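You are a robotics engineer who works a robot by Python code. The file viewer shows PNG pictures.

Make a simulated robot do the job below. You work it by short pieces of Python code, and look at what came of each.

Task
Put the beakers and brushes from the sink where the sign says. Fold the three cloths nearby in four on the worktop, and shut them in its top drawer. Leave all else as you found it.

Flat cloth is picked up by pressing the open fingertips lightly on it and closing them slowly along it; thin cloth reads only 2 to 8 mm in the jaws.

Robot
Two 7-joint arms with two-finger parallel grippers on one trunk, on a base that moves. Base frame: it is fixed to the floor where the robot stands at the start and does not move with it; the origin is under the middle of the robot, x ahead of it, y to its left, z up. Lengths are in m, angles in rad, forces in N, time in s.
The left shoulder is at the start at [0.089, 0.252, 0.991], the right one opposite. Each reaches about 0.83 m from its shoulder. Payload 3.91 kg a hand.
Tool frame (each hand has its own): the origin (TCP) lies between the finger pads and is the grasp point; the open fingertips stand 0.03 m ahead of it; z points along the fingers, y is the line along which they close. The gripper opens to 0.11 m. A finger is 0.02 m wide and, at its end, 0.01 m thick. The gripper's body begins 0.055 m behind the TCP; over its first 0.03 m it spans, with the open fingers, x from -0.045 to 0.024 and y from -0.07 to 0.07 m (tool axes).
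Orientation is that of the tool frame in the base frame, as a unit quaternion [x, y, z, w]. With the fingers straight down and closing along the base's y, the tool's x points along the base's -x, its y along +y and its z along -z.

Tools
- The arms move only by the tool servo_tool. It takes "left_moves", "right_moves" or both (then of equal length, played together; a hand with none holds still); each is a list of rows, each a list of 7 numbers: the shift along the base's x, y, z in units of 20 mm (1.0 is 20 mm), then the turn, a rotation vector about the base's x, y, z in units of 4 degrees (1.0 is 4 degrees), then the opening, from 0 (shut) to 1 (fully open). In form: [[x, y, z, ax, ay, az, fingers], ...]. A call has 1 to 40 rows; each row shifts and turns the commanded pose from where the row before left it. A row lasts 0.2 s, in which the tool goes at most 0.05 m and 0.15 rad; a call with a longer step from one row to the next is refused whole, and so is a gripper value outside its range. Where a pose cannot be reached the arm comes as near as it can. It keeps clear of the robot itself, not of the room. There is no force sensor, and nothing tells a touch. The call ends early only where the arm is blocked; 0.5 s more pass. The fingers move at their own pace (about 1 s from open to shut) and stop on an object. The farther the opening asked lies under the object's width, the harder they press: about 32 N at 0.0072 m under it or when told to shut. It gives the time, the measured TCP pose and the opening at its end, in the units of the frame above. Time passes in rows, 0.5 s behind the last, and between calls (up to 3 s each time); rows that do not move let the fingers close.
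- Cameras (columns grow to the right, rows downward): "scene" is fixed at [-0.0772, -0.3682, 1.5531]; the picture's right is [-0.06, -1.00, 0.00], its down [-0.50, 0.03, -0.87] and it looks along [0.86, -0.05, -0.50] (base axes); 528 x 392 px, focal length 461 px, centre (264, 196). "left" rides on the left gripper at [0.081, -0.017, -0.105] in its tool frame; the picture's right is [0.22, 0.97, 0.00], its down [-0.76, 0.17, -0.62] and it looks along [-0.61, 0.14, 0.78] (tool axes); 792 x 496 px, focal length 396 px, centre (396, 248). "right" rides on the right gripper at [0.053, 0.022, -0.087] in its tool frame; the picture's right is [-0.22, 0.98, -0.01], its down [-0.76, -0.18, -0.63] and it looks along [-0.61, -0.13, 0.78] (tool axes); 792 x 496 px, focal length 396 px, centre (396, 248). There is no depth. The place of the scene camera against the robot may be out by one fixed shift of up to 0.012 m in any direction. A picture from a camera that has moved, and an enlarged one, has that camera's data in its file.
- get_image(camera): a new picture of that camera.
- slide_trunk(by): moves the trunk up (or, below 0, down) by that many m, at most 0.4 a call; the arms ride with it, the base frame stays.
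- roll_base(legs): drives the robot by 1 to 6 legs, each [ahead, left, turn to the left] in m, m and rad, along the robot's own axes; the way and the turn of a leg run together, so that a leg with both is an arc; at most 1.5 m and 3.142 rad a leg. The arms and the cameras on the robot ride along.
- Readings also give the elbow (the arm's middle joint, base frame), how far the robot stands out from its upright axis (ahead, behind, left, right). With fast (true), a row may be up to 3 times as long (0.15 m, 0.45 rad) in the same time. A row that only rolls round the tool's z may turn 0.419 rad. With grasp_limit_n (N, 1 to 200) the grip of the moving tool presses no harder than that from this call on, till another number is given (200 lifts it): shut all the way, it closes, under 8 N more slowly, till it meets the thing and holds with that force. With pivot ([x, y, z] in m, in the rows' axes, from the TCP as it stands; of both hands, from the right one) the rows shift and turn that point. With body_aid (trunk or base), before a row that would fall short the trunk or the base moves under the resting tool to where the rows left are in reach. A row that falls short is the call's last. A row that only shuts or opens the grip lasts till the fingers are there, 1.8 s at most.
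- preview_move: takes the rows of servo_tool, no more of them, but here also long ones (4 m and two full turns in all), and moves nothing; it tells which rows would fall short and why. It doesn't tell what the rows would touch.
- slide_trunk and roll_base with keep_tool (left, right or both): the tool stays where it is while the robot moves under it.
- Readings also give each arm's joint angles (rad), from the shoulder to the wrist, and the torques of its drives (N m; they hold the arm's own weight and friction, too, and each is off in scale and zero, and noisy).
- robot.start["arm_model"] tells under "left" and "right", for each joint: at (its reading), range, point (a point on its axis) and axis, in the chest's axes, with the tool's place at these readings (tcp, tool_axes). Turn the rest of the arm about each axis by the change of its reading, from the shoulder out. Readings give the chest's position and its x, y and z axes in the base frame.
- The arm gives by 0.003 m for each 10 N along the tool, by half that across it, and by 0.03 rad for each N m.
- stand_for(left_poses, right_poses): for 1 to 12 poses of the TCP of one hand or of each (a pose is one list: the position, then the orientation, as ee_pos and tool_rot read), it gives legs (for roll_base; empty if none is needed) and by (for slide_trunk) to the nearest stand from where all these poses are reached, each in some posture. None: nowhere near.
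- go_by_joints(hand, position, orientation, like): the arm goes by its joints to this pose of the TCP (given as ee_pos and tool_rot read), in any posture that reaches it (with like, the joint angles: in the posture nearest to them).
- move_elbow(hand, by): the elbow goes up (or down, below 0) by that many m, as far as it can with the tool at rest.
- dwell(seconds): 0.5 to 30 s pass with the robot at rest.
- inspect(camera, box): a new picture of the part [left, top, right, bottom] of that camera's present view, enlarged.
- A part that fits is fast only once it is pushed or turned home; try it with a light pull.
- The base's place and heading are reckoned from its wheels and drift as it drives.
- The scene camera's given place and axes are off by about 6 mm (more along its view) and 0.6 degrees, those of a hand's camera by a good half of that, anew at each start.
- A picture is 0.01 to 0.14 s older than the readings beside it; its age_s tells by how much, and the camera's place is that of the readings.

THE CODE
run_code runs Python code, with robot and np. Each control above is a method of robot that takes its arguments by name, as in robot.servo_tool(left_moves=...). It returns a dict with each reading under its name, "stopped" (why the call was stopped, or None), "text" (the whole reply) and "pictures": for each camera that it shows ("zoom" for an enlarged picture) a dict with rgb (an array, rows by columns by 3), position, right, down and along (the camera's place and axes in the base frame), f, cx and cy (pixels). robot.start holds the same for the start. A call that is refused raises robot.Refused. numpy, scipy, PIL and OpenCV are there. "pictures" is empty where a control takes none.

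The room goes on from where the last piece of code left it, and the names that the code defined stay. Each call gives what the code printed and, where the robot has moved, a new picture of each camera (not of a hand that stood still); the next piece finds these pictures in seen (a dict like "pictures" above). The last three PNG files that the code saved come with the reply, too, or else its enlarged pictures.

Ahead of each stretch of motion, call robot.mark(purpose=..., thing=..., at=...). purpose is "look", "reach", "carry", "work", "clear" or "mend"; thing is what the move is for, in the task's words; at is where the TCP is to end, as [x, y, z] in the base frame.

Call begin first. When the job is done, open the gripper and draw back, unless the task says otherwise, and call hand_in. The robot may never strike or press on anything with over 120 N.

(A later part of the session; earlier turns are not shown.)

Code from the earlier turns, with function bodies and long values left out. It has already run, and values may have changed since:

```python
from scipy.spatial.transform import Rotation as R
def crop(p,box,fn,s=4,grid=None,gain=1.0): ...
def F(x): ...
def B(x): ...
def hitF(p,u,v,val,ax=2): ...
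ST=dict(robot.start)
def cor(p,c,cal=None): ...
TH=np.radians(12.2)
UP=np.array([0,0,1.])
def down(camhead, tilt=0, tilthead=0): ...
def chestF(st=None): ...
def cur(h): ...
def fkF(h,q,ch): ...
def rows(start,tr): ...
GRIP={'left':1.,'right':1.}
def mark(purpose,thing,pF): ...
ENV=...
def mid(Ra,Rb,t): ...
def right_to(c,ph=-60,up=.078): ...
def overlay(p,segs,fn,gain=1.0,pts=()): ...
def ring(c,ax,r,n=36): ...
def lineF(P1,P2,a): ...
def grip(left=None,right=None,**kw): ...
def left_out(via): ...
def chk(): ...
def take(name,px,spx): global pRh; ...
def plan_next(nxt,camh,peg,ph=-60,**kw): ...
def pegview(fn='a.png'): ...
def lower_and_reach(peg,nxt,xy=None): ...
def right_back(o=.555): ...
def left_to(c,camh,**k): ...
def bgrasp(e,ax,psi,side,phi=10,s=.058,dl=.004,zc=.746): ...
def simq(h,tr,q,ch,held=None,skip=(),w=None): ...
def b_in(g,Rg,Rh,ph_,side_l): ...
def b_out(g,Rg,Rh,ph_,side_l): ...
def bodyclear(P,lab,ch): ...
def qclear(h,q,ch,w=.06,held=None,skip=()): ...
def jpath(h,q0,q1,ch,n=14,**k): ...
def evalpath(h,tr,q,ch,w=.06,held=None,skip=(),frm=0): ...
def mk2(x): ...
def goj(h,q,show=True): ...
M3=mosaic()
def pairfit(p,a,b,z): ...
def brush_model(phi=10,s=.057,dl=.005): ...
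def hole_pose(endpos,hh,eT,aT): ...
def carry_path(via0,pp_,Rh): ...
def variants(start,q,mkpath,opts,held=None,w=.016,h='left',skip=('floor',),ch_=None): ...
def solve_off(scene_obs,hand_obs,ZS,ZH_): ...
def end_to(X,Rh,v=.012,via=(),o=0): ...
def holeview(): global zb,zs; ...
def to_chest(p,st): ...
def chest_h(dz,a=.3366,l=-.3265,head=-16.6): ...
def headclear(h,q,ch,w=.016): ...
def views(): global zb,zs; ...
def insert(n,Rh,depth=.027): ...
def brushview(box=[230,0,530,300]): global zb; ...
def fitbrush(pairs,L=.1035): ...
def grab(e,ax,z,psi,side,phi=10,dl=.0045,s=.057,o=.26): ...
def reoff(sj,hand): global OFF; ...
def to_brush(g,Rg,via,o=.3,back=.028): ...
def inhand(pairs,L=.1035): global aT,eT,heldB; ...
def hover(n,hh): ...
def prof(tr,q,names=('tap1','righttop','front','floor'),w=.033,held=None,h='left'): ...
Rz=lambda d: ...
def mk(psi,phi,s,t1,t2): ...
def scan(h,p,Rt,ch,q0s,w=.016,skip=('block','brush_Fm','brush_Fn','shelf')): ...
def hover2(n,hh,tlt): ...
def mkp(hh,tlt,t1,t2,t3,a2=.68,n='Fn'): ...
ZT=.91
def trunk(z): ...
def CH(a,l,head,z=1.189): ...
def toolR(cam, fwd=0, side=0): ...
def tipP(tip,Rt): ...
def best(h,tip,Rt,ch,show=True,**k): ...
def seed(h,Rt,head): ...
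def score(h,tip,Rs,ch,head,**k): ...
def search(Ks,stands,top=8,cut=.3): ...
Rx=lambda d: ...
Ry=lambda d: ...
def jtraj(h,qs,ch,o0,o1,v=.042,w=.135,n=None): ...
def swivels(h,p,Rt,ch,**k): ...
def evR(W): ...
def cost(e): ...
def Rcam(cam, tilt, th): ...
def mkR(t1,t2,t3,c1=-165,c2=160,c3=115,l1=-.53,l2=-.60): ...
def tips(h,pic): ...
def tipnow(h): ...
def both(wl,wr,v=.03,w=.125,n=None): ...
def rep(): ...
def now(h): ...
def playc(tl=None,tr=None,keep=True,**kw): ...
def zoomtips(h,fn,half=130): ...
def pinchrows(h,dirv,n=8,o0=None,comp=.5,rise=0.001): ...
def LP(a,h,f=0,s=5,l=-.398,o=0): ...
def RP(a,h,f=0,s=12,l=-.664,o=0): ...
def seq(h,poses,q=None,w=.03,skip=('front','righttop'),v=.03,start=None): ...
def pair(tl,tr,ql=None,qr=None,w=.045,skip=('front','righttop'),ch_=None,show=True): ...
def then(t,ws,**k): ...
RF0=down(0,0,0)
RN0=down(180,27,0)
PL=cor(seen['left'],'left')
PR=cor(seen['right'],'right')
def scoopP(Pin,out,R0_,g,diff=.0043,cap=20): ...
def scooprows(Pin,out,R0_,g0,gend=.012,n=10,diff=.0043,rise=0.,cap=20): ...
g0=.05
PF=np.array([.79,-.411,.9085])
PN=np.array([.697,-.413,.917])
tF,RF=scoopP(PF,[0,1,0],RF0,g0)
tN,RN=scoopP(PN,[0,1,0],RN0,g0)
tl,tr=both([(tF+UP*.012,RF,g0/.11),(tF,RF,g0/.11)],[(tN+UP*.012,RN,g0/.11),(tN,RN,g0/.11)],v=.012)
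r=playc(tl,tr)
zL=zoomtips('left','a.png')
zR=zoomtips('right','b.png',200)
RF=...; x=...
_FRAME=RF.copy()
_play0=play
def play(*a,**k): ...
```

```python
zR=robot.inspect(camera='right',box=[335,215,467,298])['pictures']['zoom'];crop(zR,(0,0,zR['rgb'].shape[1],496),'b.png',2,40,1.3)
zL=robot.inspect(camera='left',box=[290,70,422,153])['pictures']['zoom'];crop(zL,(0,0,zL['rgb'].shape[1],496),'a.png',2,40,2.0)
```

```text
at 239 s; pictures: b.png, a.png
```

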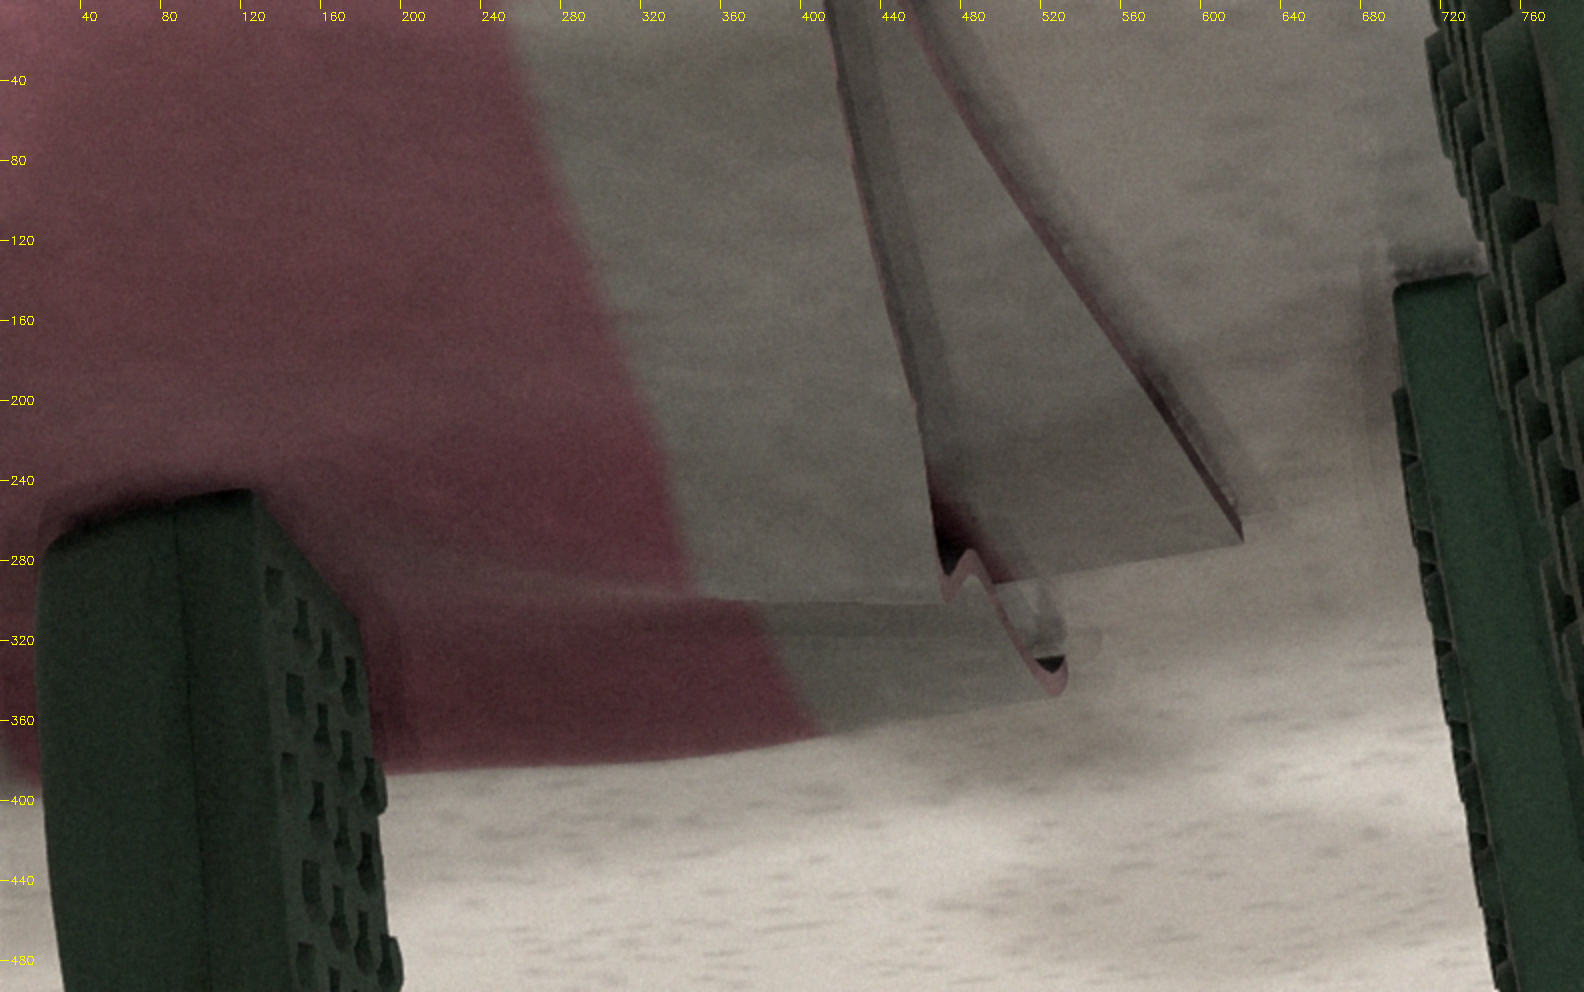

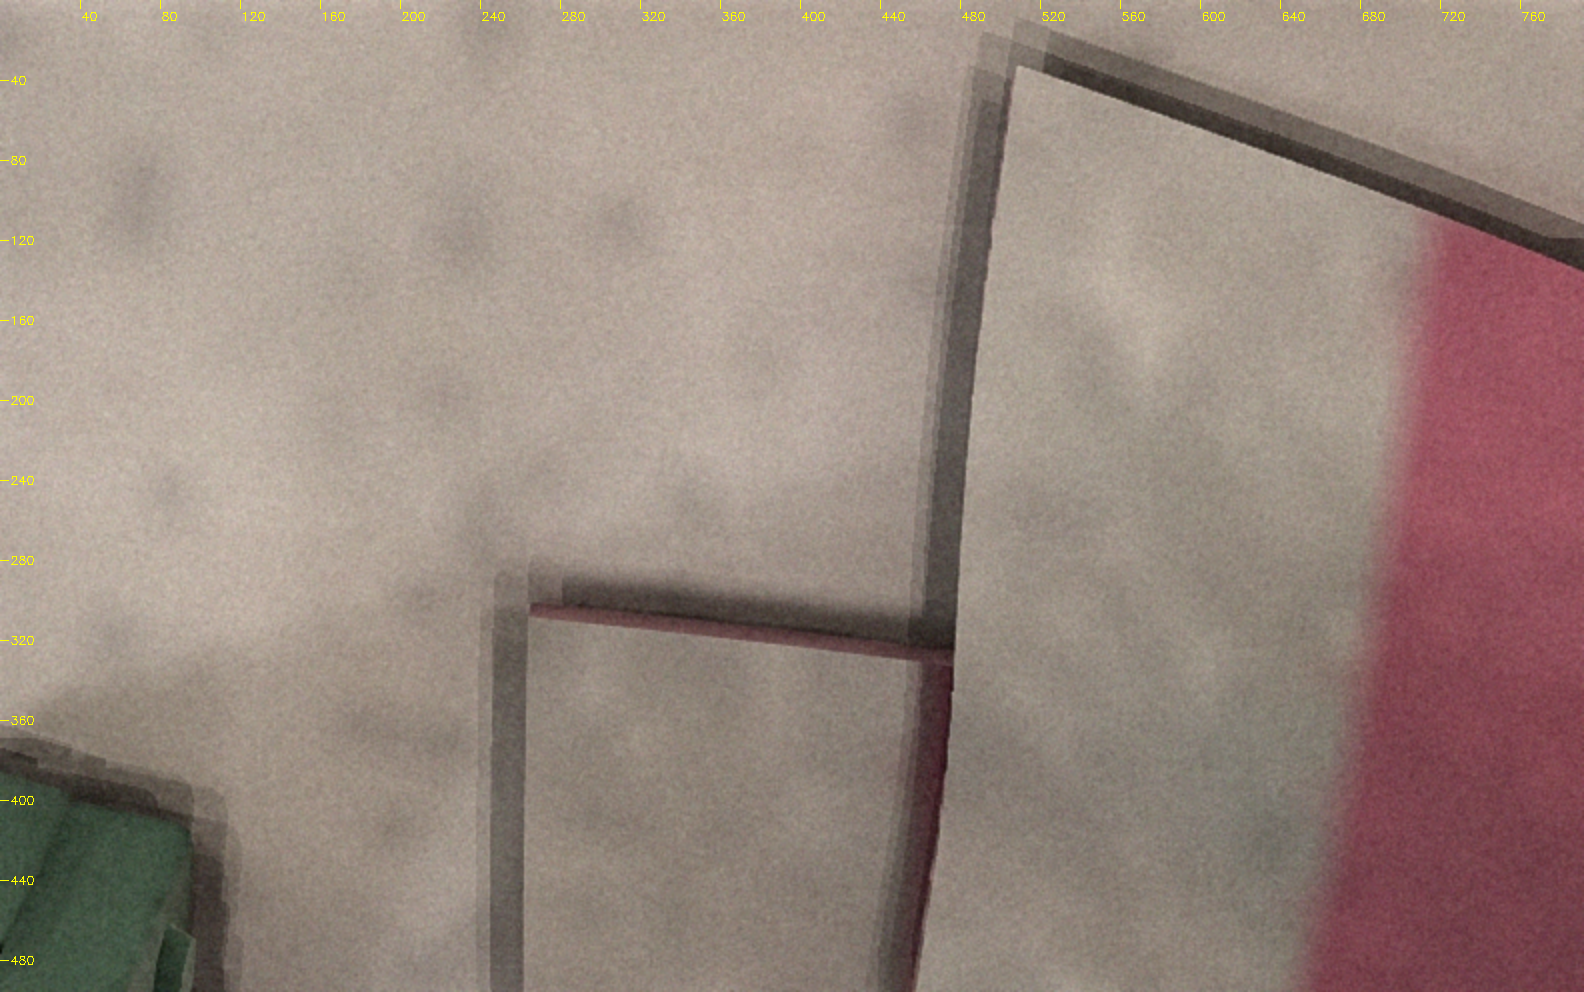

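```python
def innerpad(h,out):
    p_,R_,_=cur(h);y=R_[:,1]*np.sign(R_[:,1]@np.array(out));return tipnow(h)-y*ST[h+'_opening']/2
PF=innerpad('left',[0,1,0]);PN=innerpad('right',[0,1,0]);print(PF,PN)
RN0=down(180,29,0)
def scoop_both(PF,PN,out,RF0,RN0,gF,gN,press=.0035,diff=.0026,n=10):
    a=scooprows(PF-UP*press,out,RF0,gF,gend=.008,n=n,diff=diff,rise=.0005);b=scooprows(PN-UP*press,out,RN0,gN,gend=.008,n=n,diff=diff,rise=.0005)
    tF,Rf_=scoopP(PF-UP*press,out,RF0,gF,diff);tN,Rn_=scoopP(PN-UP*press,out,RN0,gN,diff)
    return [(tipP(tF,Rf_),Rf_,GRIP['left'])]+a,[(tipP(tN,Rn_),Rn_,GRIP['right'])]+b
tl,tr=scoop_both(PF,PN,[0,1,0],RF0,RN0,.0485,.0485)
print(np.round(rows(now('left'),tl),2)[:3],np.round(rows(now('right'),tr),2)[:3])
mark('work','pink cloth',tl[-1][0]);r=playc(tl,tr);rep()
zL=zoomtips('left','a.png');zR=zoomtips('right','b.png',200)
```

```text
[ 0.79357659 -0.40247516  0.9106154 ] [ 0.69529767 -0.40070866  0.92331593]
[[ 0.01  0.02 -0.19 -0.14  0.08 -0.02  0.45]
 [ 0.04 -0.17  0.   -0.11 -0.02  0.    0.4 ]
 [ 0.02 -0.11  0.   -0.1  -0.02  0.    0.35]] [[ 0.    0.02 -0.19 -0.39  0.15  0.14  0.45]
 [ 0.04 -0.17  0.   -0.11 -0.02 -0.    0.4 ]
 [ 0.02 -0.11  0.   -0.1  -0.02  0.    0.35]]
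t 247.7 stopped None
left F [ 0.7962 -0.3854  0.9403] z [ 0.01 -0.22 -0.98] y [ 0.   -0.98  0.22] open 0.0051 q [1.35, 0.78, -1.37, 1.61, -1.86, 1.28, 1.53] elb [ 0.76 -0.04  1.16]
right F [ 0.682  -0.3849  0.949 ] z [ 0.49 -0.19 -0.85] y [-0.01  0.98 -0.22] open 0.0032 q [1.21, -0.13, -1.44, 1.48, 0.52, -1.48, 0.74] elb [ 0.36 -0.56  1.09]
base F [ 0.2568 -0.2256] -41.2 chest [ 0.2513 -0.2181  1.2533] tilt 9.8 out [0.56, 0.28, 0.54, 0.31] [-0.503, 0.012]
 miss left [2.7 6.7 4.3] 0.66
 miss right [1.2 6.2 3.9] 0.34
 tip left [ 0.7966 -0.3918  0.911 ] tq [13.6, -2.3, 4.6, 2.0, 0.0, -2.6, -0.3]
 tip right [ 0.6965 -0.3905  0.9234] tq [12.6, -0.1, 5.4, 0.4, -1.0, -0.6, -0.1]
at 248 s; pictures: scene, right, left, a.png, b.png
```

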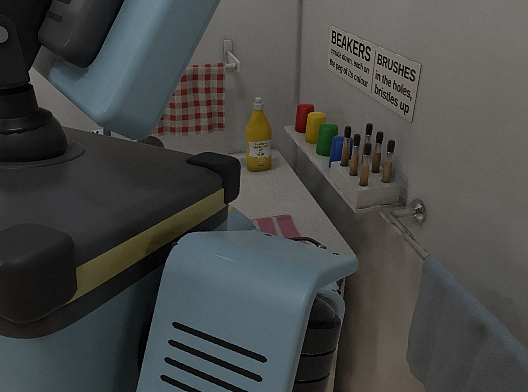

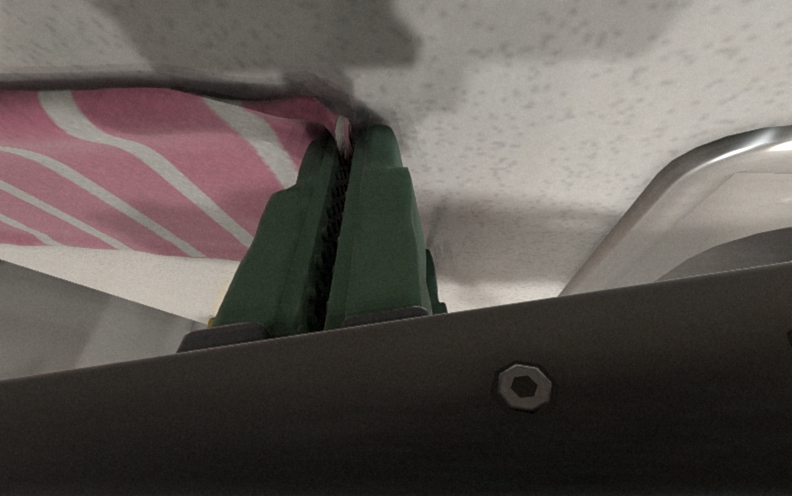

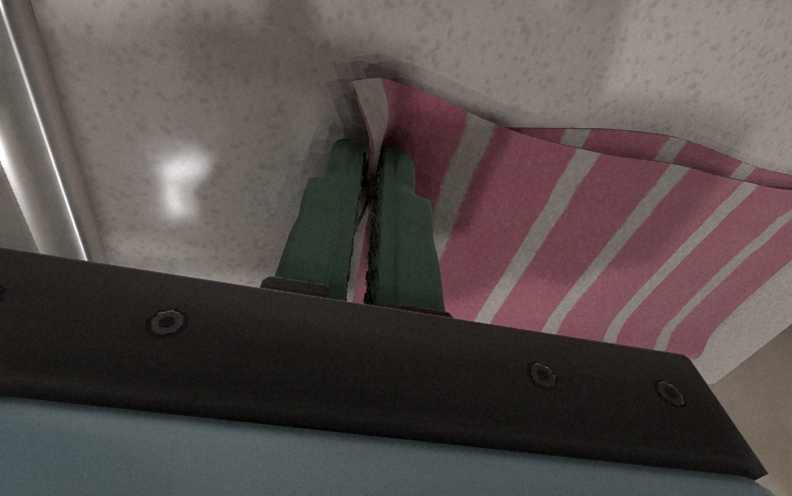

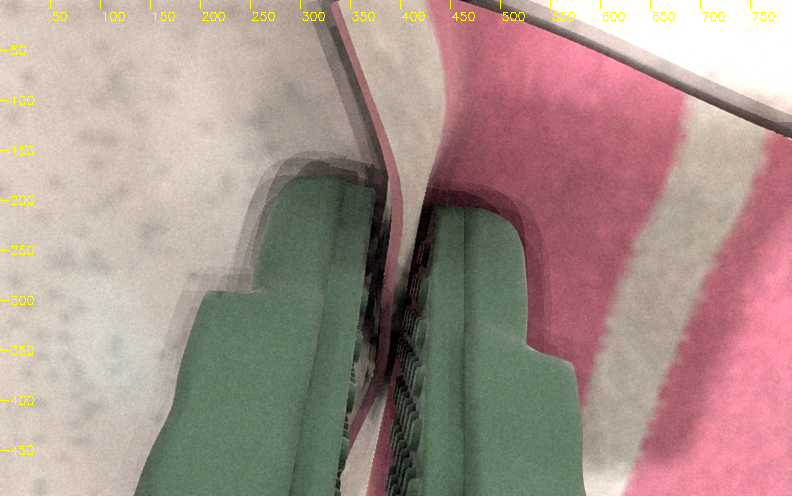

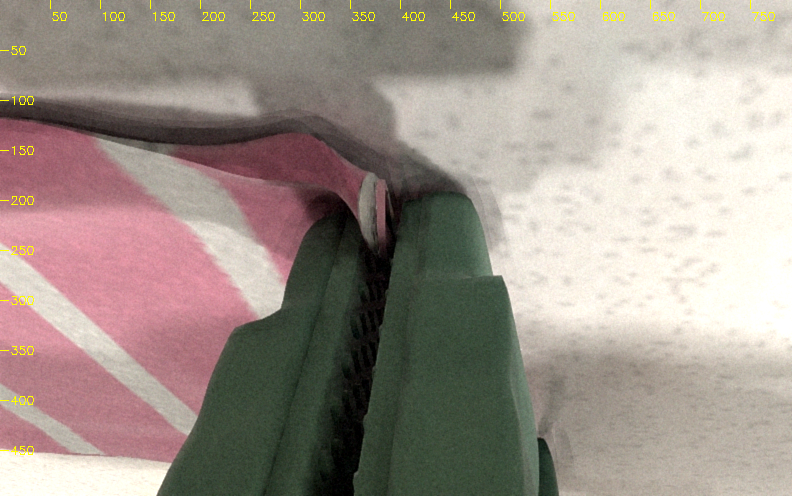

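```python
PL=cor(seen['left'],'left');PR=cor(seen['right'],'right')
print('near right',hitF(PL,705,357,.916).round(4),hitF(PL,790,218,.914).round(4),'fold line (R)',hitF(PR,0,91,.922).round(4))
def FP(a,l,z,s,f=0,y=0,o=0):return (np.array([a,l,z]),Rx(s)@down(y,f,y),o)
def NP(a,l,z,s,f=27,y=0,o=0):return (np.array([a,l,z]),Rx(s)@down(180+y,f,y),o)
for fN,yN,sN in((20,0,8),(15,-8,8),(20,-12,8),(15,0,14)):
    tl,tr=both([FP(.795,-.42,.942,14),FP(.794,-.47,.995,16),FP(.793,-.515,1.018,18)],[NP(.696,-.42,.953,12,28),NP(.695,-.47,1.005,11,26),NP(.694,-.515,1.028,10,25,yN/2)],v=.02)
    o=pair(tl,tr,w=.01,show=False)
    tl2=then(tl,[FP(.792,-.57,.99,21),FP(.791,-.615,.93,25),FP(.79,-.665,.935,31,o=.26)],n=10)
    tr2=then(tr,[NP(.693,-.57,1.,sN,(25+fN)/2,yN),NP(.692,-.615,.935,sN,fN,yN),NP(.69,-.665,.94,sN+3,fN,yN,.26)],n=10)
    print(fN,yN,sN);o2=pair(tl2,tr2,o['left']['q'],o['right']['q'],w=.02)
```

```text
near right [ 0.6692 -0.6766  0.916 ] [ 0.7937 -0.6214  0.914 ] fold line (R) [ 0.6632 -0.4822  0.922 ]
20 0 8
left 10 [1.46, -0.01, -1.24, 0.49, -1.77, 0.97, 1.11] 0.060 ('shelf', 'hand', 9) b 0.139 mg 0.39 err 0.000 q4 0.49-1.28
right 10 [1.33, 0.19, -1.2, 1.19, 0.85, -1.35, 0.16] 0.025 ('shelf', 'hand', 9) b 0.144 mg 0.43 err 0.000 q4 1.19-1.50
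 apart 0.045 at row 7
15 -8 8
left 10 [1.46, -0.01, -1.24, 0.49, -1.77, 0.97, 1.11] 0.060 ('shelf', 'hand', 9) b 0.139 mg 0.39 err 0.000 q4 0.49-1.28
right 10 [1.36, 0.13, -1.21, 1.09, 0.83, -1.43, 0.28] 0.028 ('shelf', 'hand', 9) b 0.141 mg 0.40 err 0.000 q4 1.09-1.50
 apart 0.034 at row 7
20 -12 8
left 10 [1.46, -0.01, -1.24, 0.49, -1.77, 0.97, 1.11] 0.060 ('shelf', 'hand', 9) b 0.139 mg 0.39 err 0.000 q4 0.49-1.28
right 10 [1.32, 0.18, -1.2, 1.21, 0.76, -1.38, 0.4] 0.031 ('shelf', 'hand', 9) b 0.142 mg 0.39 err 0.000 q4 1.21-1.51
 apart 0.041 at row 7
15 0 14
left 10 [1.46, -0.01, -1.24, 0.49, -1.77, 0.97, 1.11] 0.060 ('shelf', 'hand', 9) b 0.139 mg 0.39 err 0.000 q4 0.49-1.28
right 10 [1.38, 0.13, -1.28, 1.12, 0.8, -1.42, 0.18] 0.036 ('shelf', 'hand', 9) b 0.142 mg 0.42 err 0.000 q4 1.12-1.50
 apart 0.038 at row 8
at 248 s; pictures: none, as the robot has not moved
```

```python
tl,tr=both([FP(.795,-.415,.94,14),FP(.794,-.465,.99,16),FP(.793,-.512,1.015,18)],[NP(.696,-.415,.951,12,28),NP(.695,-.465,1.0,11,26,-3),NP(.694,-.512,1.025,10,24,-5)],v=.02)
if 'every' in play(tl,tr,dry=True):
    mark('work','pink cloth',tl[-1][0]);r=playc(tl,tr)
```

```text
preview 10 every row is in reach
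t 250.9 stopped None
left F [ 0.7955 -0.5017  1.0403] z [ 0.   -0.32 -0.95] y [ 0.   -0.95  0.32] open 0.003 q [1.52, 0.51, -1.29, 1.35, -1.79, 1.37, 1.52] elb [ 0.75 -0.14  1.19]
right F [ 0.6845 -0.5068  1.0488] z [ 0.4  -0.2  -0.89] y [ 0.09  0.98 -0.18] open 0.003 q [1.38, 0.03, -1.21, 1.5, 0.75, -1.63, 0.6] elb [ 0.35 -0.62  1.14]
base F [ 0.2568 -0.2256] -41.2 chest [ 0.2536 -0.2211  1.2531] tilt 10.1 out [0.63, 0.28, 0.46, 0.32] [-0.503, 0.012]
 miss left [ 2.5  1.  -3.2] 0.6
 miss right [ 2.6 -0.6 -3. ] 0.66
at 251 s; pictures: scene, right, left
```

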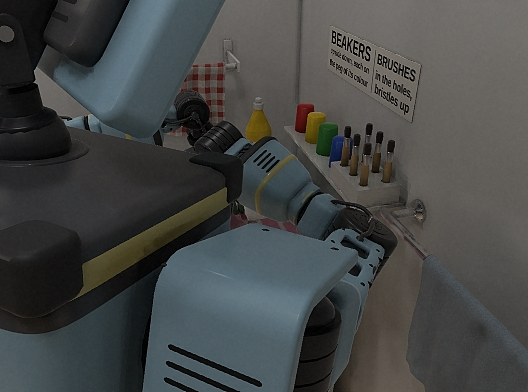

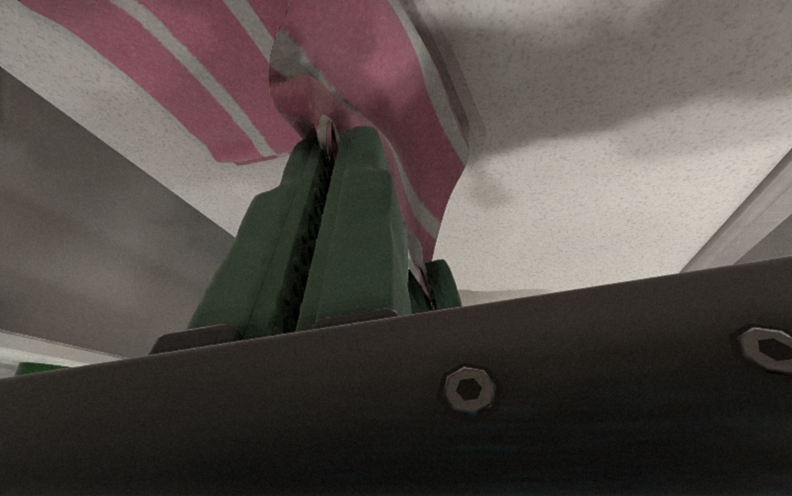

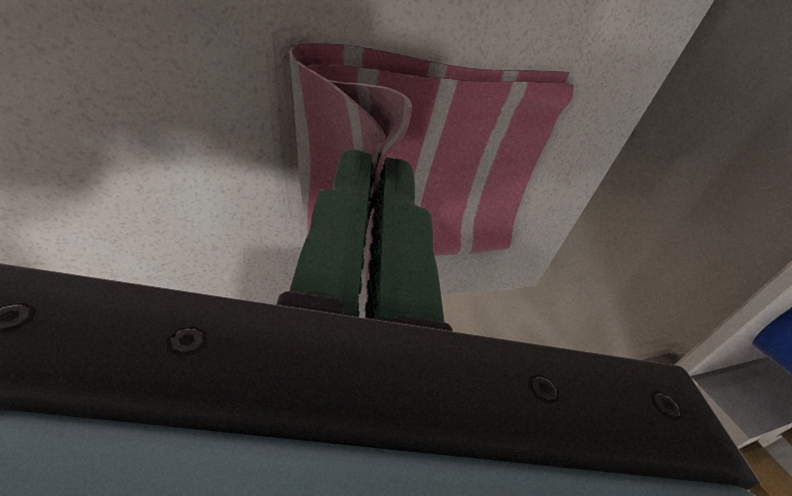

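```python
PL=cor(seen['left'],'left');PR=cor(seen['right'],'right')
a1=hitF(PL,572,84,.911);a2=hitF(PL,569,72,.909);a3=hitF(PL,509,248,.915);a4=hitF(PR,218,162,.917);a5=hitF(PR,80,17,.918)
print(a1.round(4),a2.round(4),a3.round(4),'| R',a4.round(4),a5.round(4),'fold',hitF(PL,292,50,.915).round(4))
HOLD={'left':None,'right':None}
```

```text
[ 0.8141 -0.6783  0.911 ] [ 0.8206 -0.6731  0.909 ] [ 0.6733 -0.6915  0.915 ] | R [ 0.8035 -0.6808  0.917 ] [ 0.6862 -0.6692  0.918 ] fold [ 0.8109 -0.495   0.915 ]
at 251 s; pictures: none, as the robot has not moved
```

```python
o_r=.25
tl0,tr0=both([FP(.796,-.57,.998,21),FP(.796,-.622,.955,25),FP(.796,-.641,.9265,27)],[NP(.695,-.568,1.005,10,23,-8),NP(.695,-.616,.96,10,21,-10),NP(.695,-.634,.932,10,20,-10)],v=.02)
tl1=then(tl0,[FP(.796,-.651,.929,28,o=o_r)],n=3);tr1=then(tr0,[NP(.695,-.645,.932,11,20,-10,o_r)],n=3)
tl2=then(tl1,[FP(.796,-.675,.931,35,o=o_r),FP(.794,-.683,.955,38,o=o_r),FP(.785,-.58,1.02,15,o=.36)],n=9)
tr2=then(tr1,[NP(.695,-.672,.933,14,20,-10,o_r),NP(.68,-.68,.957,16,24,-10,o_r),NP(.60,-.60,.99,8,34,-5,.3)],n=9)
tl=tl0+tl1+tl2;tr=tr0+tr1+tr2
o=pair(tl,tr,w=.025)
print(play(tl,tr,dry=True))
```

```text
left 22 [1.6, 0.24, -1.32, 0.98, -1.78, 1.41, 1.43] 0.050 ('shelf', 'hand', 15) b 0.139 mg 0.40 err 0.000 q4 0.50-1.31
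right 22 [1.19, 0.51, -1.17, 1.95, 0.7, -1.42, 0.59] -0.024 ('towel', 'elbow', 21) b 0.141 mg 0.38 err 0.000 q4 1.21-1.95
 apart 0.043 at row 13
preview 22 every row is in reach
every row is in reach
at 251 s; pictures: scene
```

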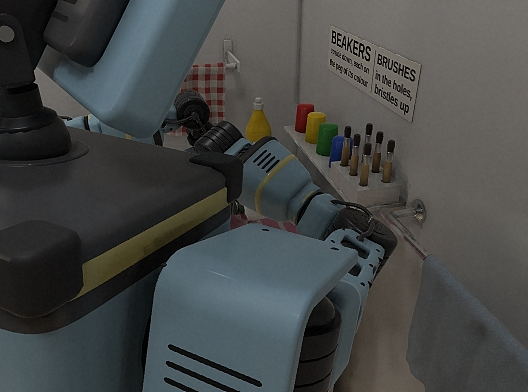

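```python
tr2=then(tr1,[NP(.695,-.672,.933,14,20,-10,o_r),NP(.69,-.68,.957,16,21,-10,o_r),NP(.675,-.61,.995,10,24,-8,.3)],n=9);tr=tr0+tr1+tr2
o=pair(tl,tr,w=.025)
if o['right']['d']>.018 and 'every' in play(tl,tr,dry=True):
    mark('work','pink cloth',tl0[-1][0]);r=playc(tl0,tr0,show=False)
    print([ (tipnow(h)).round(4) for h in('left','right')])
    mark('clear','pink cloth',tl[-1][0]);r=playc(tl1+tl2,tr1+tr2,keep=False)
```

```text
left 22 [1.6, 0.24, -1.32, 0.98, -1.78, 1.41, 1.43] 0.050 ('shelf', 'hand', 15) b 0.139 mg 0.40 err 0.000 q4 0.50-1.31
right 22 [1.34, 0.23, -1.18, 1.51, 0.77, -1.52, 0.49] 0.019 ('shelf', 'hand', 15) b 0.141 mg 0.38 err 0.000 q4 1.19-1.51
 apart 0.042 at row 14
preview 22 every row is in reach
[array([ 0.7962, -0.6403,  0.9252]), array([ 0.6954, -0.6339,  0.9318])]
t 256.8 stopped None
left F [ 0.7853 -0.572   1.0486] z [ 0.01 -0.26 -0.97] y [-0.   -0.97  0.26] open 0.0384 q [1.6, 0.24, -1.32, 0.98, -1.78, 1.4, 1.44] elb [ 0.71 -0.22  1.21]
right F [ 0.663  -0.6031  1.0217] z [ 0.4  -0.22 -0.89] y [ 0.14  0.97 -0.18] open 0.0326 q [1.34, 0.23, -1.19, 1.5, 0.78, -1.52, 0.49] elb [ 0.3  -0.66  1.13]
base F [ 0.2568 -0.2256] -41.2 chest [ 0.2534 -0.2206  1.2532] tilt 10.0 out [0.67, 0.28, 0.38, 0.38] [-0.503, 0.012]
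 miss left [ 0.3  0.3 -0.4] 0.39
 miss right [0.1 0.4 0. ] 0.34
at 257 s; pictures: scene, right, left
```

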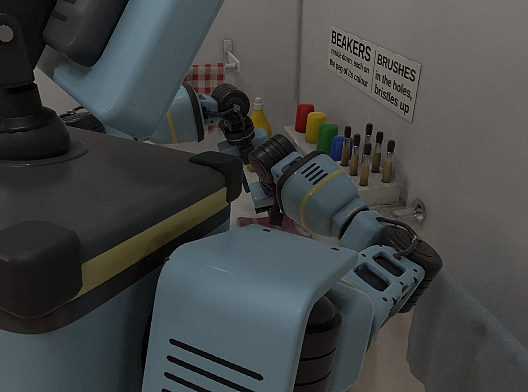

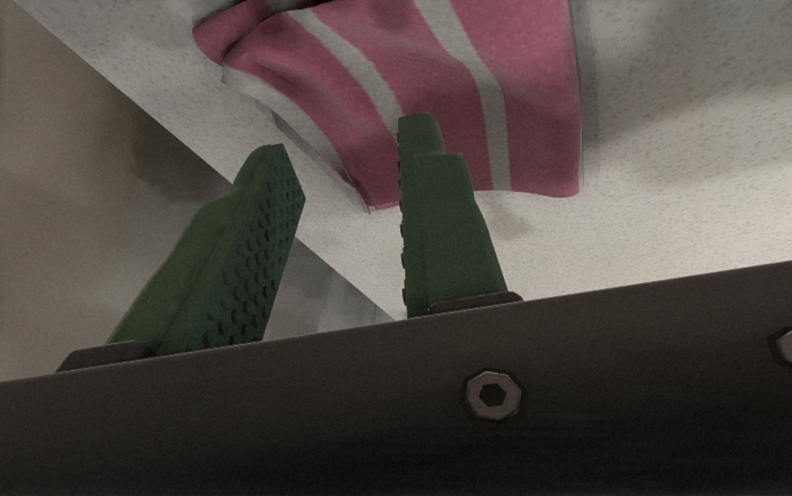

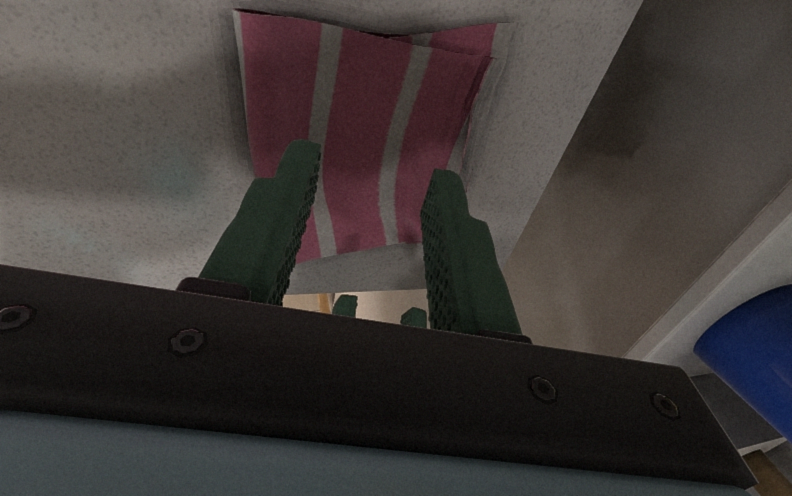

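```python
zL=robot.inspect(camera='left',box=[180,0,600,263])['pictures']['zoom'];crop(zL,(0,0,792,496),'a.png',2,40,2.0)
zR=robot.inspect(camera='right',box=[170,0,610,276])['pictures']['zoom'];crop(zR,(0,0,zR['rgb'].shape[1],496),'b.png',2,40,1.6)
PL=cor(seen['left'],'left');PR=cor(seen['right'],'right')
print('spine far',hitF(PL,235,12,.918).round(4),'spine mid',hitF(PL,250,150,.918).round(4),'3rd layer corner',hitF(PL,511,23,.912).round(4),'top corner',hitF(PL,490,58,.917).round(4),'near',hitF(PL,335,254,.92).round(4))
print('R: near right',hitF(PR,193,35,.92).round(4),hitF(PR,224,76,.925).round(4),'spine',hitF(PR,572,0,.922).round(4),hitF(PR,580,195,.922).round(4))
```

```text
spine far [ 0.8121 -0.5324  0.918 ] spine mid [ 0.743  -0.5382  0.918 ] 3rd layer corner [ 0.8308 -0.6785  0.912 ] top corner [ 0.8121 -0.6698  0.917 ] near [ 0.6652 -0.5964  0.92  ]
R: near right [ 0.6677 -0.6902  0.92  ] [ 0.6858 -0.6879  0.925 ] spine [ 0.6946 -0.5413  0.922 ] [ 0.8268 -0.5311  0.922 ]
at 257 s; pictures: a.png, b.png
```

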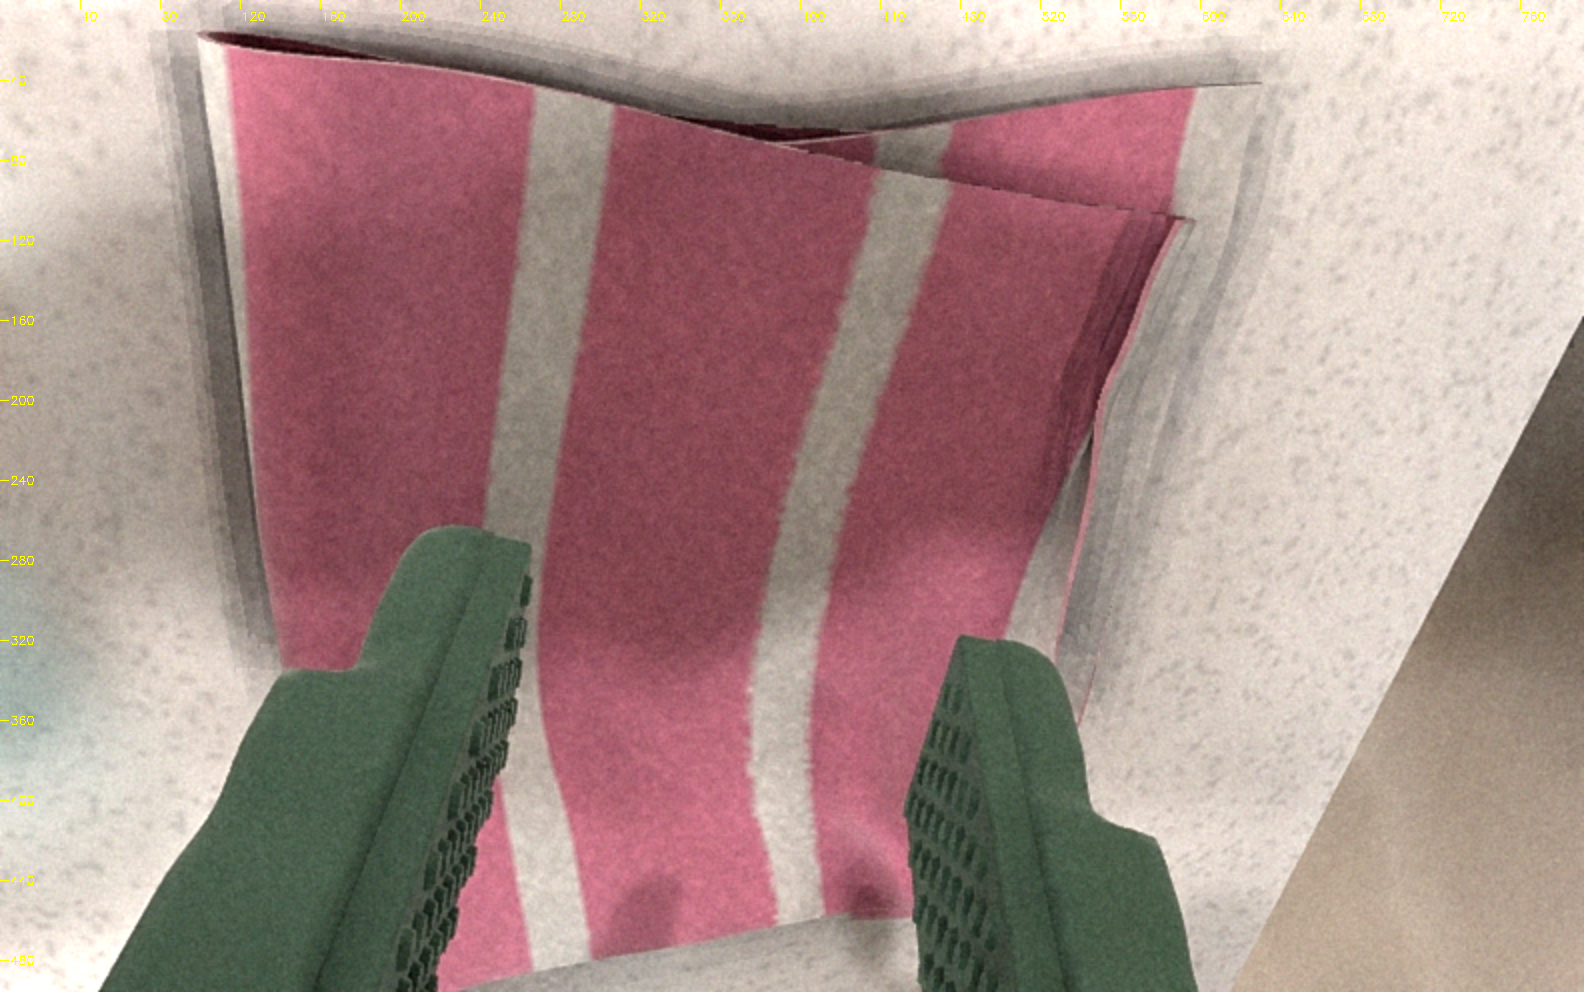

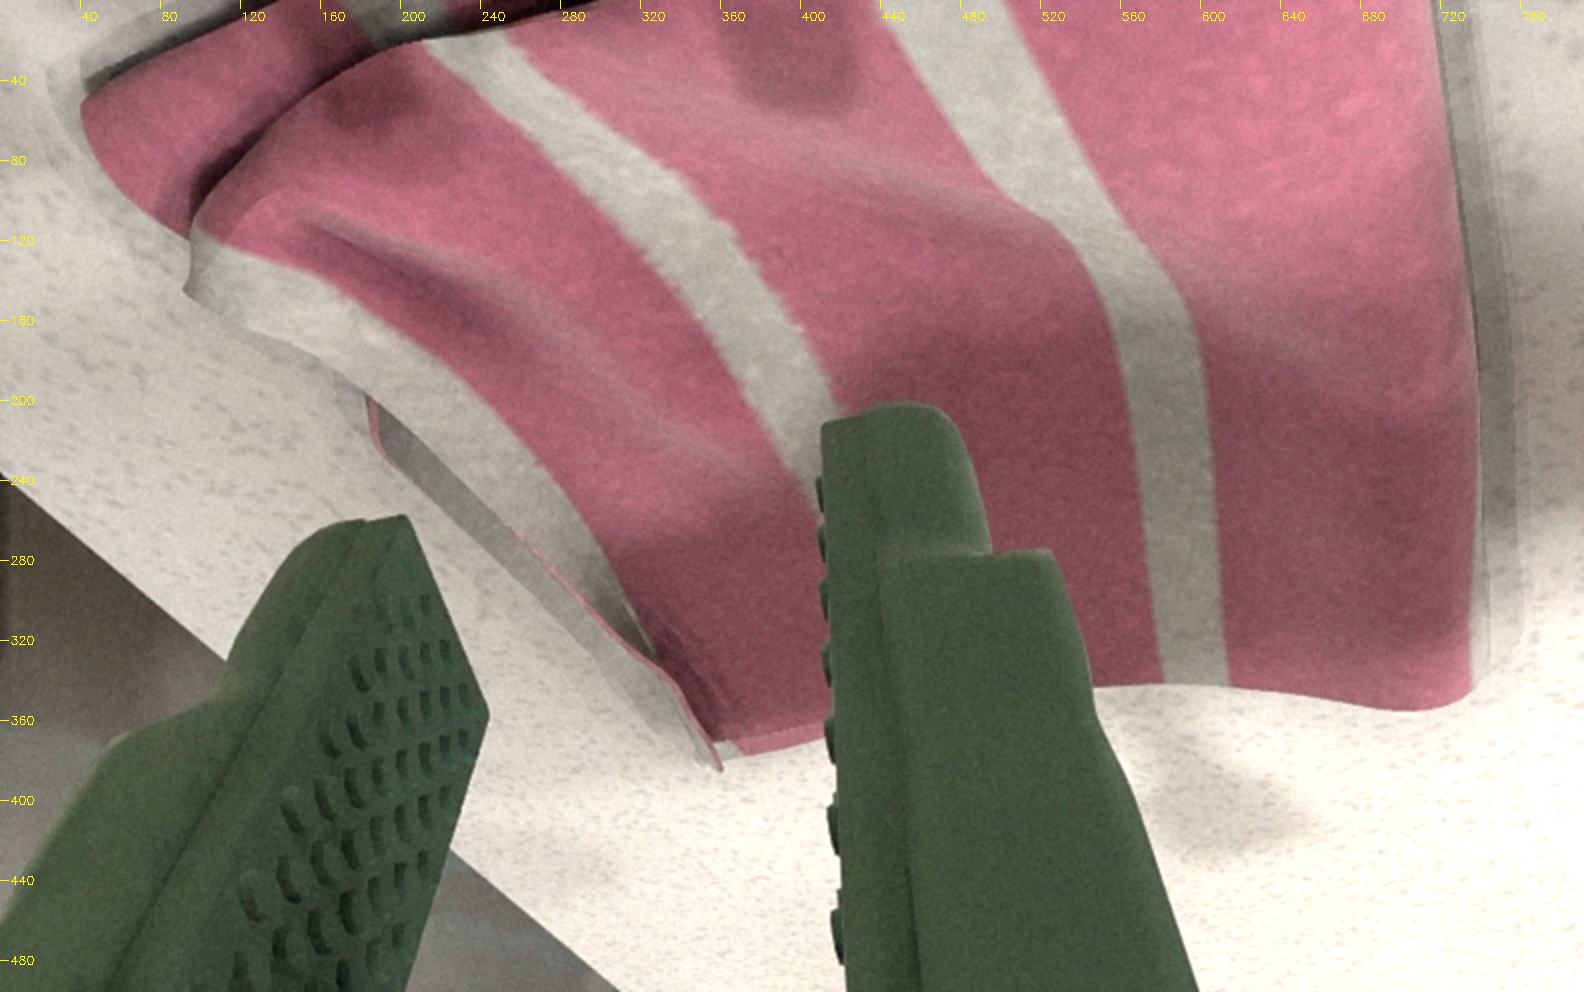

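```python
print('flange',hitF(cor(M3,'scene'),416*4/3,560*4/3,.912).round(3),hitF(cor(M3,'scene'),413*4/3,510*4/3,.912).round(3))
def railR(h,tilt,yaw,cam):  # tool points toward +a, tilt from straight down; yaw about the closing axis
    R0_=down(cam,tilt,0);return R.from_rotvec(R0_[:,1]*np.sign(R0_[2,1])*np.radians(yaw)).as_matrix()@R0_
print(railR('left',60,-20,-90).round(2))
KA=[('right',(1.087,-.54,1.233),[railR('right',t,0,90) for t in(50,62,75)]),
    ('left',(1.087,-.35,1.233),[railR('left',t,-18,-90) for t in(50,62,75)]),
    ('left',(1.0,-.57,ZT+.02),[Rx(s)@down(y,f,y) for s,f,y in((30,20,0),(30,32,0),(20,40,-15))]),
    ('left',(1.0,-.365,ZT),[Rx(8)@down(0,f,0) for f in(10,25)]),
    ('right',(.865,-.365,ZT),[Rx(8)@down(180,f,0) for f in(27,38)]),
    ('right',(.865,-.57,ZT+.02),[Rx(8)@down(180,f,0) for f in(27,38)]),
    ('right',(.86,-.545,ZT+.02),[toolR(90,f,5) for f in(35,50)])]
stands=[(a,l,h,z) for a in(.30,.34,.37) for l in(-.34,-.30,-.26,-.22) for h in(-22,-16,-10,-4) for z in(1.25,)]
sk=('check','railB')
def search(Ks,stands,top=8,cut=.3,**k):
    res=[]
    for S in stands:
        ch_=CH(*S);sc=[];ii=[]
        for h,tp,Rs in Ks:
            b=score(h,tp,Rs,ch_,S[2],**k)
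            if b is None or b['sc']<cut:sc=None;break
            sc.append(round(b['sc'],2));ii.append(b['i'])
        if sc:res.append((min(sc),round(sum(sc),2),S,sc,ii))
    res.sort(reverse=True)
    for x in res[:top]:print(x)
    print(len(res),'of',len(stands));return res
def trunk(z):
    return dict(cx=float(np.interp(z,[1.003,1.125,1.188,1.252],[.075,.052,.031,-.004])),cz=z,tilt=float(np.interp(z,[1.003,1.125,1.188,1.252],[36.2,28.6,22,10.4])))
rA=search(KA,stands,cut=0,skip=sk);print('rail only');rA2=search(KA[:2],[(a,l,h,z) for a in(.27,.30,.34) for l in(-.34,-.30,-.26) for h in(-12,-6) for z in(1.19,1.25)],cut=0,skip=sk,top=20)
```

```text
flange [ 1.068 -0.301  0.912] [ 1.179 -0.302  0.912]
[[-0.3  -0.5   0.81]
 [-0.94 -0.   -0.34]
 [ 0.17 -0.87 -0.47]]
(1.05, 8.25, (0.37, -0.26, -22, 1.25), [1.2, 1.2, 1.05, 1.2, 1.2, 1.2, 1.2], [1, 0, 1, 0, 0, 0, 0])
(1.03, 7.99, (0.37, -0.3, -16, 1.25), [1.2, 1.2, 1.06, 1.2, 1.2, 1.03, 1.1], [0, 0, 2, 0, 0, 1, 0])
(1.0, 8.17, (0.37, -0.3, -22, 1.25), [1.2, 1.2, 1.2, 1.2, 1.0, 1.17, 1.2], [1, 0, 0, 0, 1, 0, 0])
(0.96, 7.75, (0.34, -0.34, -16, 1.25), [1.15, 1.2, 1.05, 1.2, 0.96, 1.08, 1.11], [1, 0, 0, 0, 1, 0, 0])
(0.93, 8.13, (0.34, -0.3, -22, 1.25), [1.2, 1.2, 1.2, 1.2, 0.93, 1.2, 1.2], [2, 0, 0, 0, 1, 0, 0])
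(0.93, 7.77, (0.37, -0.34, -16, 1.25), [1.2, 1.2, 1.2, 1.2, 1.0, 0.93, 1.04], [0, 0, 0, 0, 1, 1, 0])
(0.84, 7.84, (0.34, -0.26, -22, 1.25), [1.2, 1.2, 0.84, 1.2, 1.0, 1.2, 1.2], [2, 0, 2, 0, 1, 0, 0])
(0.8, 7.88, (0.34, -0.3, -16, 1.25), [1.2, 1.2, 0.8, 1.2, 1.14, 1.14, 1.2], [1, 0, 2, 0, 0, 0, 0])
17 of 48
rail only
(1.2, 2.4, (0.34, -0.26, -6, 1.25), [1.2, 1.2], [0, 0])
(1.2, 2.4, (0.34, -0.26, -6, 1.19), [1.2, 1.2], [0, 0])
(1.2, 2.4, (0.34, -0.26, -12, 1.25), [1.2, 1.2], [0, 0])
(1.2, 2.4, (0.34, -0.26, -12, 1.19), [1.2, 1.2], [0, 0])
(1.2, 2.4, (0.34, -0.3, -6, 1.25), [1.2, 1.2], [0, 0])
(1.2, 2.4, (0.34, -0.3, -6, 1.19), [1.2, 1.2], [0, 0])
(1.2, 2.4, (0.34, -0.3, -12, 1.25), [1.2, 1.2], [0, 0])
(1.2, 2.4, (0.34, -0.3, -12, 1.19), [1.2, 1.2], [0, 0])
(1.2, 2.4, (0.34, -0.34, -6, 1.25), [1.2, 1.2], [0, 0])
(1.2, 2.4, (0.34, -0.34, -6, 1.19), [1.2, 1.2], [0, 0])
(1.2, 2.4, (0.34, -0.34, -12, 1.25), [1.2, 1.2], [0, 0])
(1.2, 2.4, (0.3, -0.26, -6, 1.25), [1.2, 1.2], [1, 1])
(1.2, 2.4, (0.3, -0.26, -6, 1.19), [1.2, 1.2], [0, 1])
(1.2, 2.4, (0.3, -0.26, -12, 1.25), [1.2, 1.2], [1, 0])
(1.2, 2.4, (0.3, -0.26, -12, 1.19), [1.2, 1.2], [1, 0])
(1.2, 2.4, (0.3, -0.3, -6, 1.19), [1.2, 1.2], [0, 0])
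(1.2, 2.4, (0.3, -0.3, -12, 1.25), [1.2, 1.2], [1, 0])
(1.2, 2.4, (0.3, -0.3, -12, 1.19), [1.2, 1.2], [1, 0])
(1.2, 2.4, (0.3, -0.34, -6, 1.25), [1.2, 1.2], [1, 0])
(1.2, 2.4, (0.3, -0.34, -6, 1.19), [1.2, 1.2], [0, 0])
36 of 36
at 257 s; pictures: none, as the robot has not moved
```

```python
ENV['flange']=('b',[.68,1.2,-.302,-.258,0,.917])
SA=(.36,-.28,-20)
def basepose():
    x,y,th=ST['robot x, y, heading'];p_=F(np.array([x,y,0]));return p_[0],p_[1],np.degrees(th)-12.2
def carry_to(S0,S1,p,R_=None):
    Rr=Rz(S1[2]-S0[2]);p2=Rr@(np.array(p,float)-[S0[0],S0[1],0])+[S1[0],S1[1],0];return p2 if R_ is None else (p2,Rr@R_)
S0=basepose();print(S0)
def chest_move(S1,ch0=None,S0_=None):
    ch0=ch0 or chestF();return carry_to(S0_ or basepose(),S1,ch0[0],ch0[1])
RLr=railR('left',52,-18,-90);RRr=railR('right',52,0,90)
TL=(np.array([.90,-.27,1.26]),railR('left',62,-22,-90));TR=(np.array([.88,-.51,1.27]),railR('right',58,0,90))
tL=carry_to(SA,S0,*TL);tR=carry_to(SA,S0,*TR);print(tL[0],tR[0])
tl,tr=both([(*tL,.42)],[(*tR,.42)],v=.04)
o=pair(tl,tr,skip=())
for h in o:
    if h!='dd':print(h,fkF(h,o[h]['q'],chestF())[2][3].round(2))
def drivecheck(ql,qr,S1,w=.045,skip=(),n=8,S0_=None,ch0=None):
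    S0_=S0_ or basepose();out=[]
    for t in np.linspace(0,1,n):
        S=np.array(S0_)*(1-t)+np.array(S1)*t;c=chest_move(S,ch0,S0_)
        out.append([qclear(h,np.array(q),c,w=w,skip=skip) for h,q in(('left',ql),('right',qr))])
    for i,h in enumerate(('left','right')):print(' drive',h,min((x[i][:3] for x in out),key=lambda y:y[0]))
drivecheck(o['left']['q'],o['right']['q'],SA)
```

```text
(np.float64(0.2568), np.float64(-0.2256), np.float64(-41.19166443361965))
[ 0.76389815 -0.41148026  1.26      ] [ 0.65849328 -0.62802082  1.27      ]
left 21 [2.17, 0.94, -1.66, 2.31, -2.31, 1.33, 0.05] 0.107 ('righttop', 'hand', 0) b 0.104 mg 0.20 err 0.000 q4 1.04-2.31
right 21 [1.32, 0.1, -0.57, 1.87, 0.43, -1.76, 2.07] 0.011 ('towel', 'elbow', 8) b 0.149 mg 0.24 err 0.000 q4 1.52-1.87
 apart 0.044 at row 5
left [0.75 0.01 1.34]
right [ 0.33 -0.64  1.14]
 drive left (np.float64(0.14804774754563482), 'railB', 'hand')
 drive right (np.float64(0.009899988535902807), 'block', 'elbow')
at 257 s; pictures: none, as the robot has not moved
```

```python
for aR,lR,tR_,yR in((.96,-.50,55,0),(.96,-.47,55,0),(.98,-.50,50,0),(.96,-.50,55,12),(.98,-.49,50,12)):
    TL=(np.array([.95,-.29,1.28]),railR('left',55,-20,-90));TR=(np.array([aR,lR,1.28]),railR('right',tR_,yR,-90))
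    tL=carry_to(SA,S0,*TL);tR=carry_to(SA,S0,*TR);print(aR,lR,tR_,yR,tL[0].round(3),tR[0].round(3))
    tl,tr=both([(np.array([.80,-.46,1.12]),mid(now('left')[1],tL[1],.4),.42),(*tL,.42)],[(np.array([.71,-.59,1.10]),mid(now('right')[1],tR[1],.35),.42),(*tR,.42)],v=.04)
    o=pair(tl,tr,skip=());drivecheck(o['left']['q'],o['right']['q'],SA)
```

```text
0.96 -0.5 55 0 [ 0.803 -0.448  1.28 ] [ 0.737 -0.648  1.28 ]
left 20 [2.09, 0.83, -1.51, 2.02, -2.14, 1.33, -0.14] 0.106 ('righttop', 'hand', 0) b 0.160 mg 0.41 err 0.000 q4 1.06-2.02
right 20 [1.85, 0.29, -1.24, 1.46, 0.93, -1.27, -0.75] 0.026 ('towel', 'elbow', 0) b 0.154 mg 0.46 err 0.000 q4 1.46-1.53
 apart 0.038 at row 4
 drive left (np.float64(0.1010991622522214), 'railB', 'hand')
 drive right (np.float64(0.03175392961442744), 'brush_Fn', 'elbow')
0.96 -0.47 55 0 [ 0.803 -0.448  1.28 ] [ 0.748 -0.62   1.28 ]
left 20 [2.09, 0.83, -1.51, 2.02, -2.14, 1.33, -0.14] 0.106 ('righttop', 'hand', 0) b 0.160 mg 0.41 err 0.000 q4 1.06-2.02
right 20 [1.86, 0.23, -1.25, 1.45, 0.91, -1.29, -0.7] 0.026 ('towel', 'elbow', 0) b 0.148 mg 0.46 err 0.000 q4 1.45-1.53
 apart 0.039 at row 4
 drive left (np.float64(0.1010991622522214), 'railB', 'hand')
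 drive right (np.float64(0.04337370484669721), 'brush_Fn', 'elbow')
0.98 -0.5 50 0 [ 0.803 -0.448  1.28 ] [ 0.755 -0.655  1.28 ]
left 20 [2.09, 0.83, -1.51, 2.02, -2.14, 1.33, -0.14] 0.106 ('righttop', 'hand', 0) b 0.160 mg 0.41 err 0.000 q4 1.06-2.02
right 20 [1.87, 0.2, -1.21, 1.26, 1.01, -1.3, -0.87] 0.026 ('towel', 'elbow', 0) b 0.143 mg 0.45 err 0.000 q4 1.26-1.52
 apart 0.040 at row 4
 drive left (np.float64(0.1010991622522214), 'railB', 'hand')
 drive right (np.float64(0.051678185067381574), 'brush_Fn', 'elbow')
0.96 -0.5 55 12 [ 0.803 -0.448  1.28 ] [ 0.737 -0.648  1.28 ]
left 20 [2.09, 0.83, -1.51, 2.02, -2.14, 1.33, -0.14] 0.106 ('righttop', 'hand', 0) b 0.160 mg 0.41 err 0.000 q4 1.06-2.02
right 20 [1.78, 0.35, -1.15, 1.44, 1.1, -1.13, -0.93] 0.025 ('towel', 'elbow', 0) b 0.157 mg 0.49 err 0.000 q4 1.44-1.58
 apart 0.044 at row 4
 drive left (np.float64(0.1010991622522214), 'railB', 'hand')
 drive right (np.float64(0.00880150758391171), 'brush_Fn', 'elbow')
0.98 -0.49 50 12 [ 0.803 -0.448  1.28 ] [ 0.759 -0.646  1.28 ]
left 20 [2.09, 0.83, -1.51, 2.02, -2.14, 1.33, -0.14] 0.106 ('righttop', 'hand', 0) b 0.160 mg 0.41 err 0.000 q4 1.06-2.02
right 20 [1.81, 0.23, -1.12, 1.25, 1.16, -1.2, -1.03] 0.025 ('towel', 'elbow', 0) b 0.152 mg 0.49 err 0.000 q4 1.25-1.55
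 apart 0.045 at row 3
 drive left (np.float64(0.1010991622522214), 'railB', 'hand')
 drive right (np.float64(0.030724650396350833), 'brush_Fn', 'elbow')
at 257 s; pictures: none, as the robot has not moved
```

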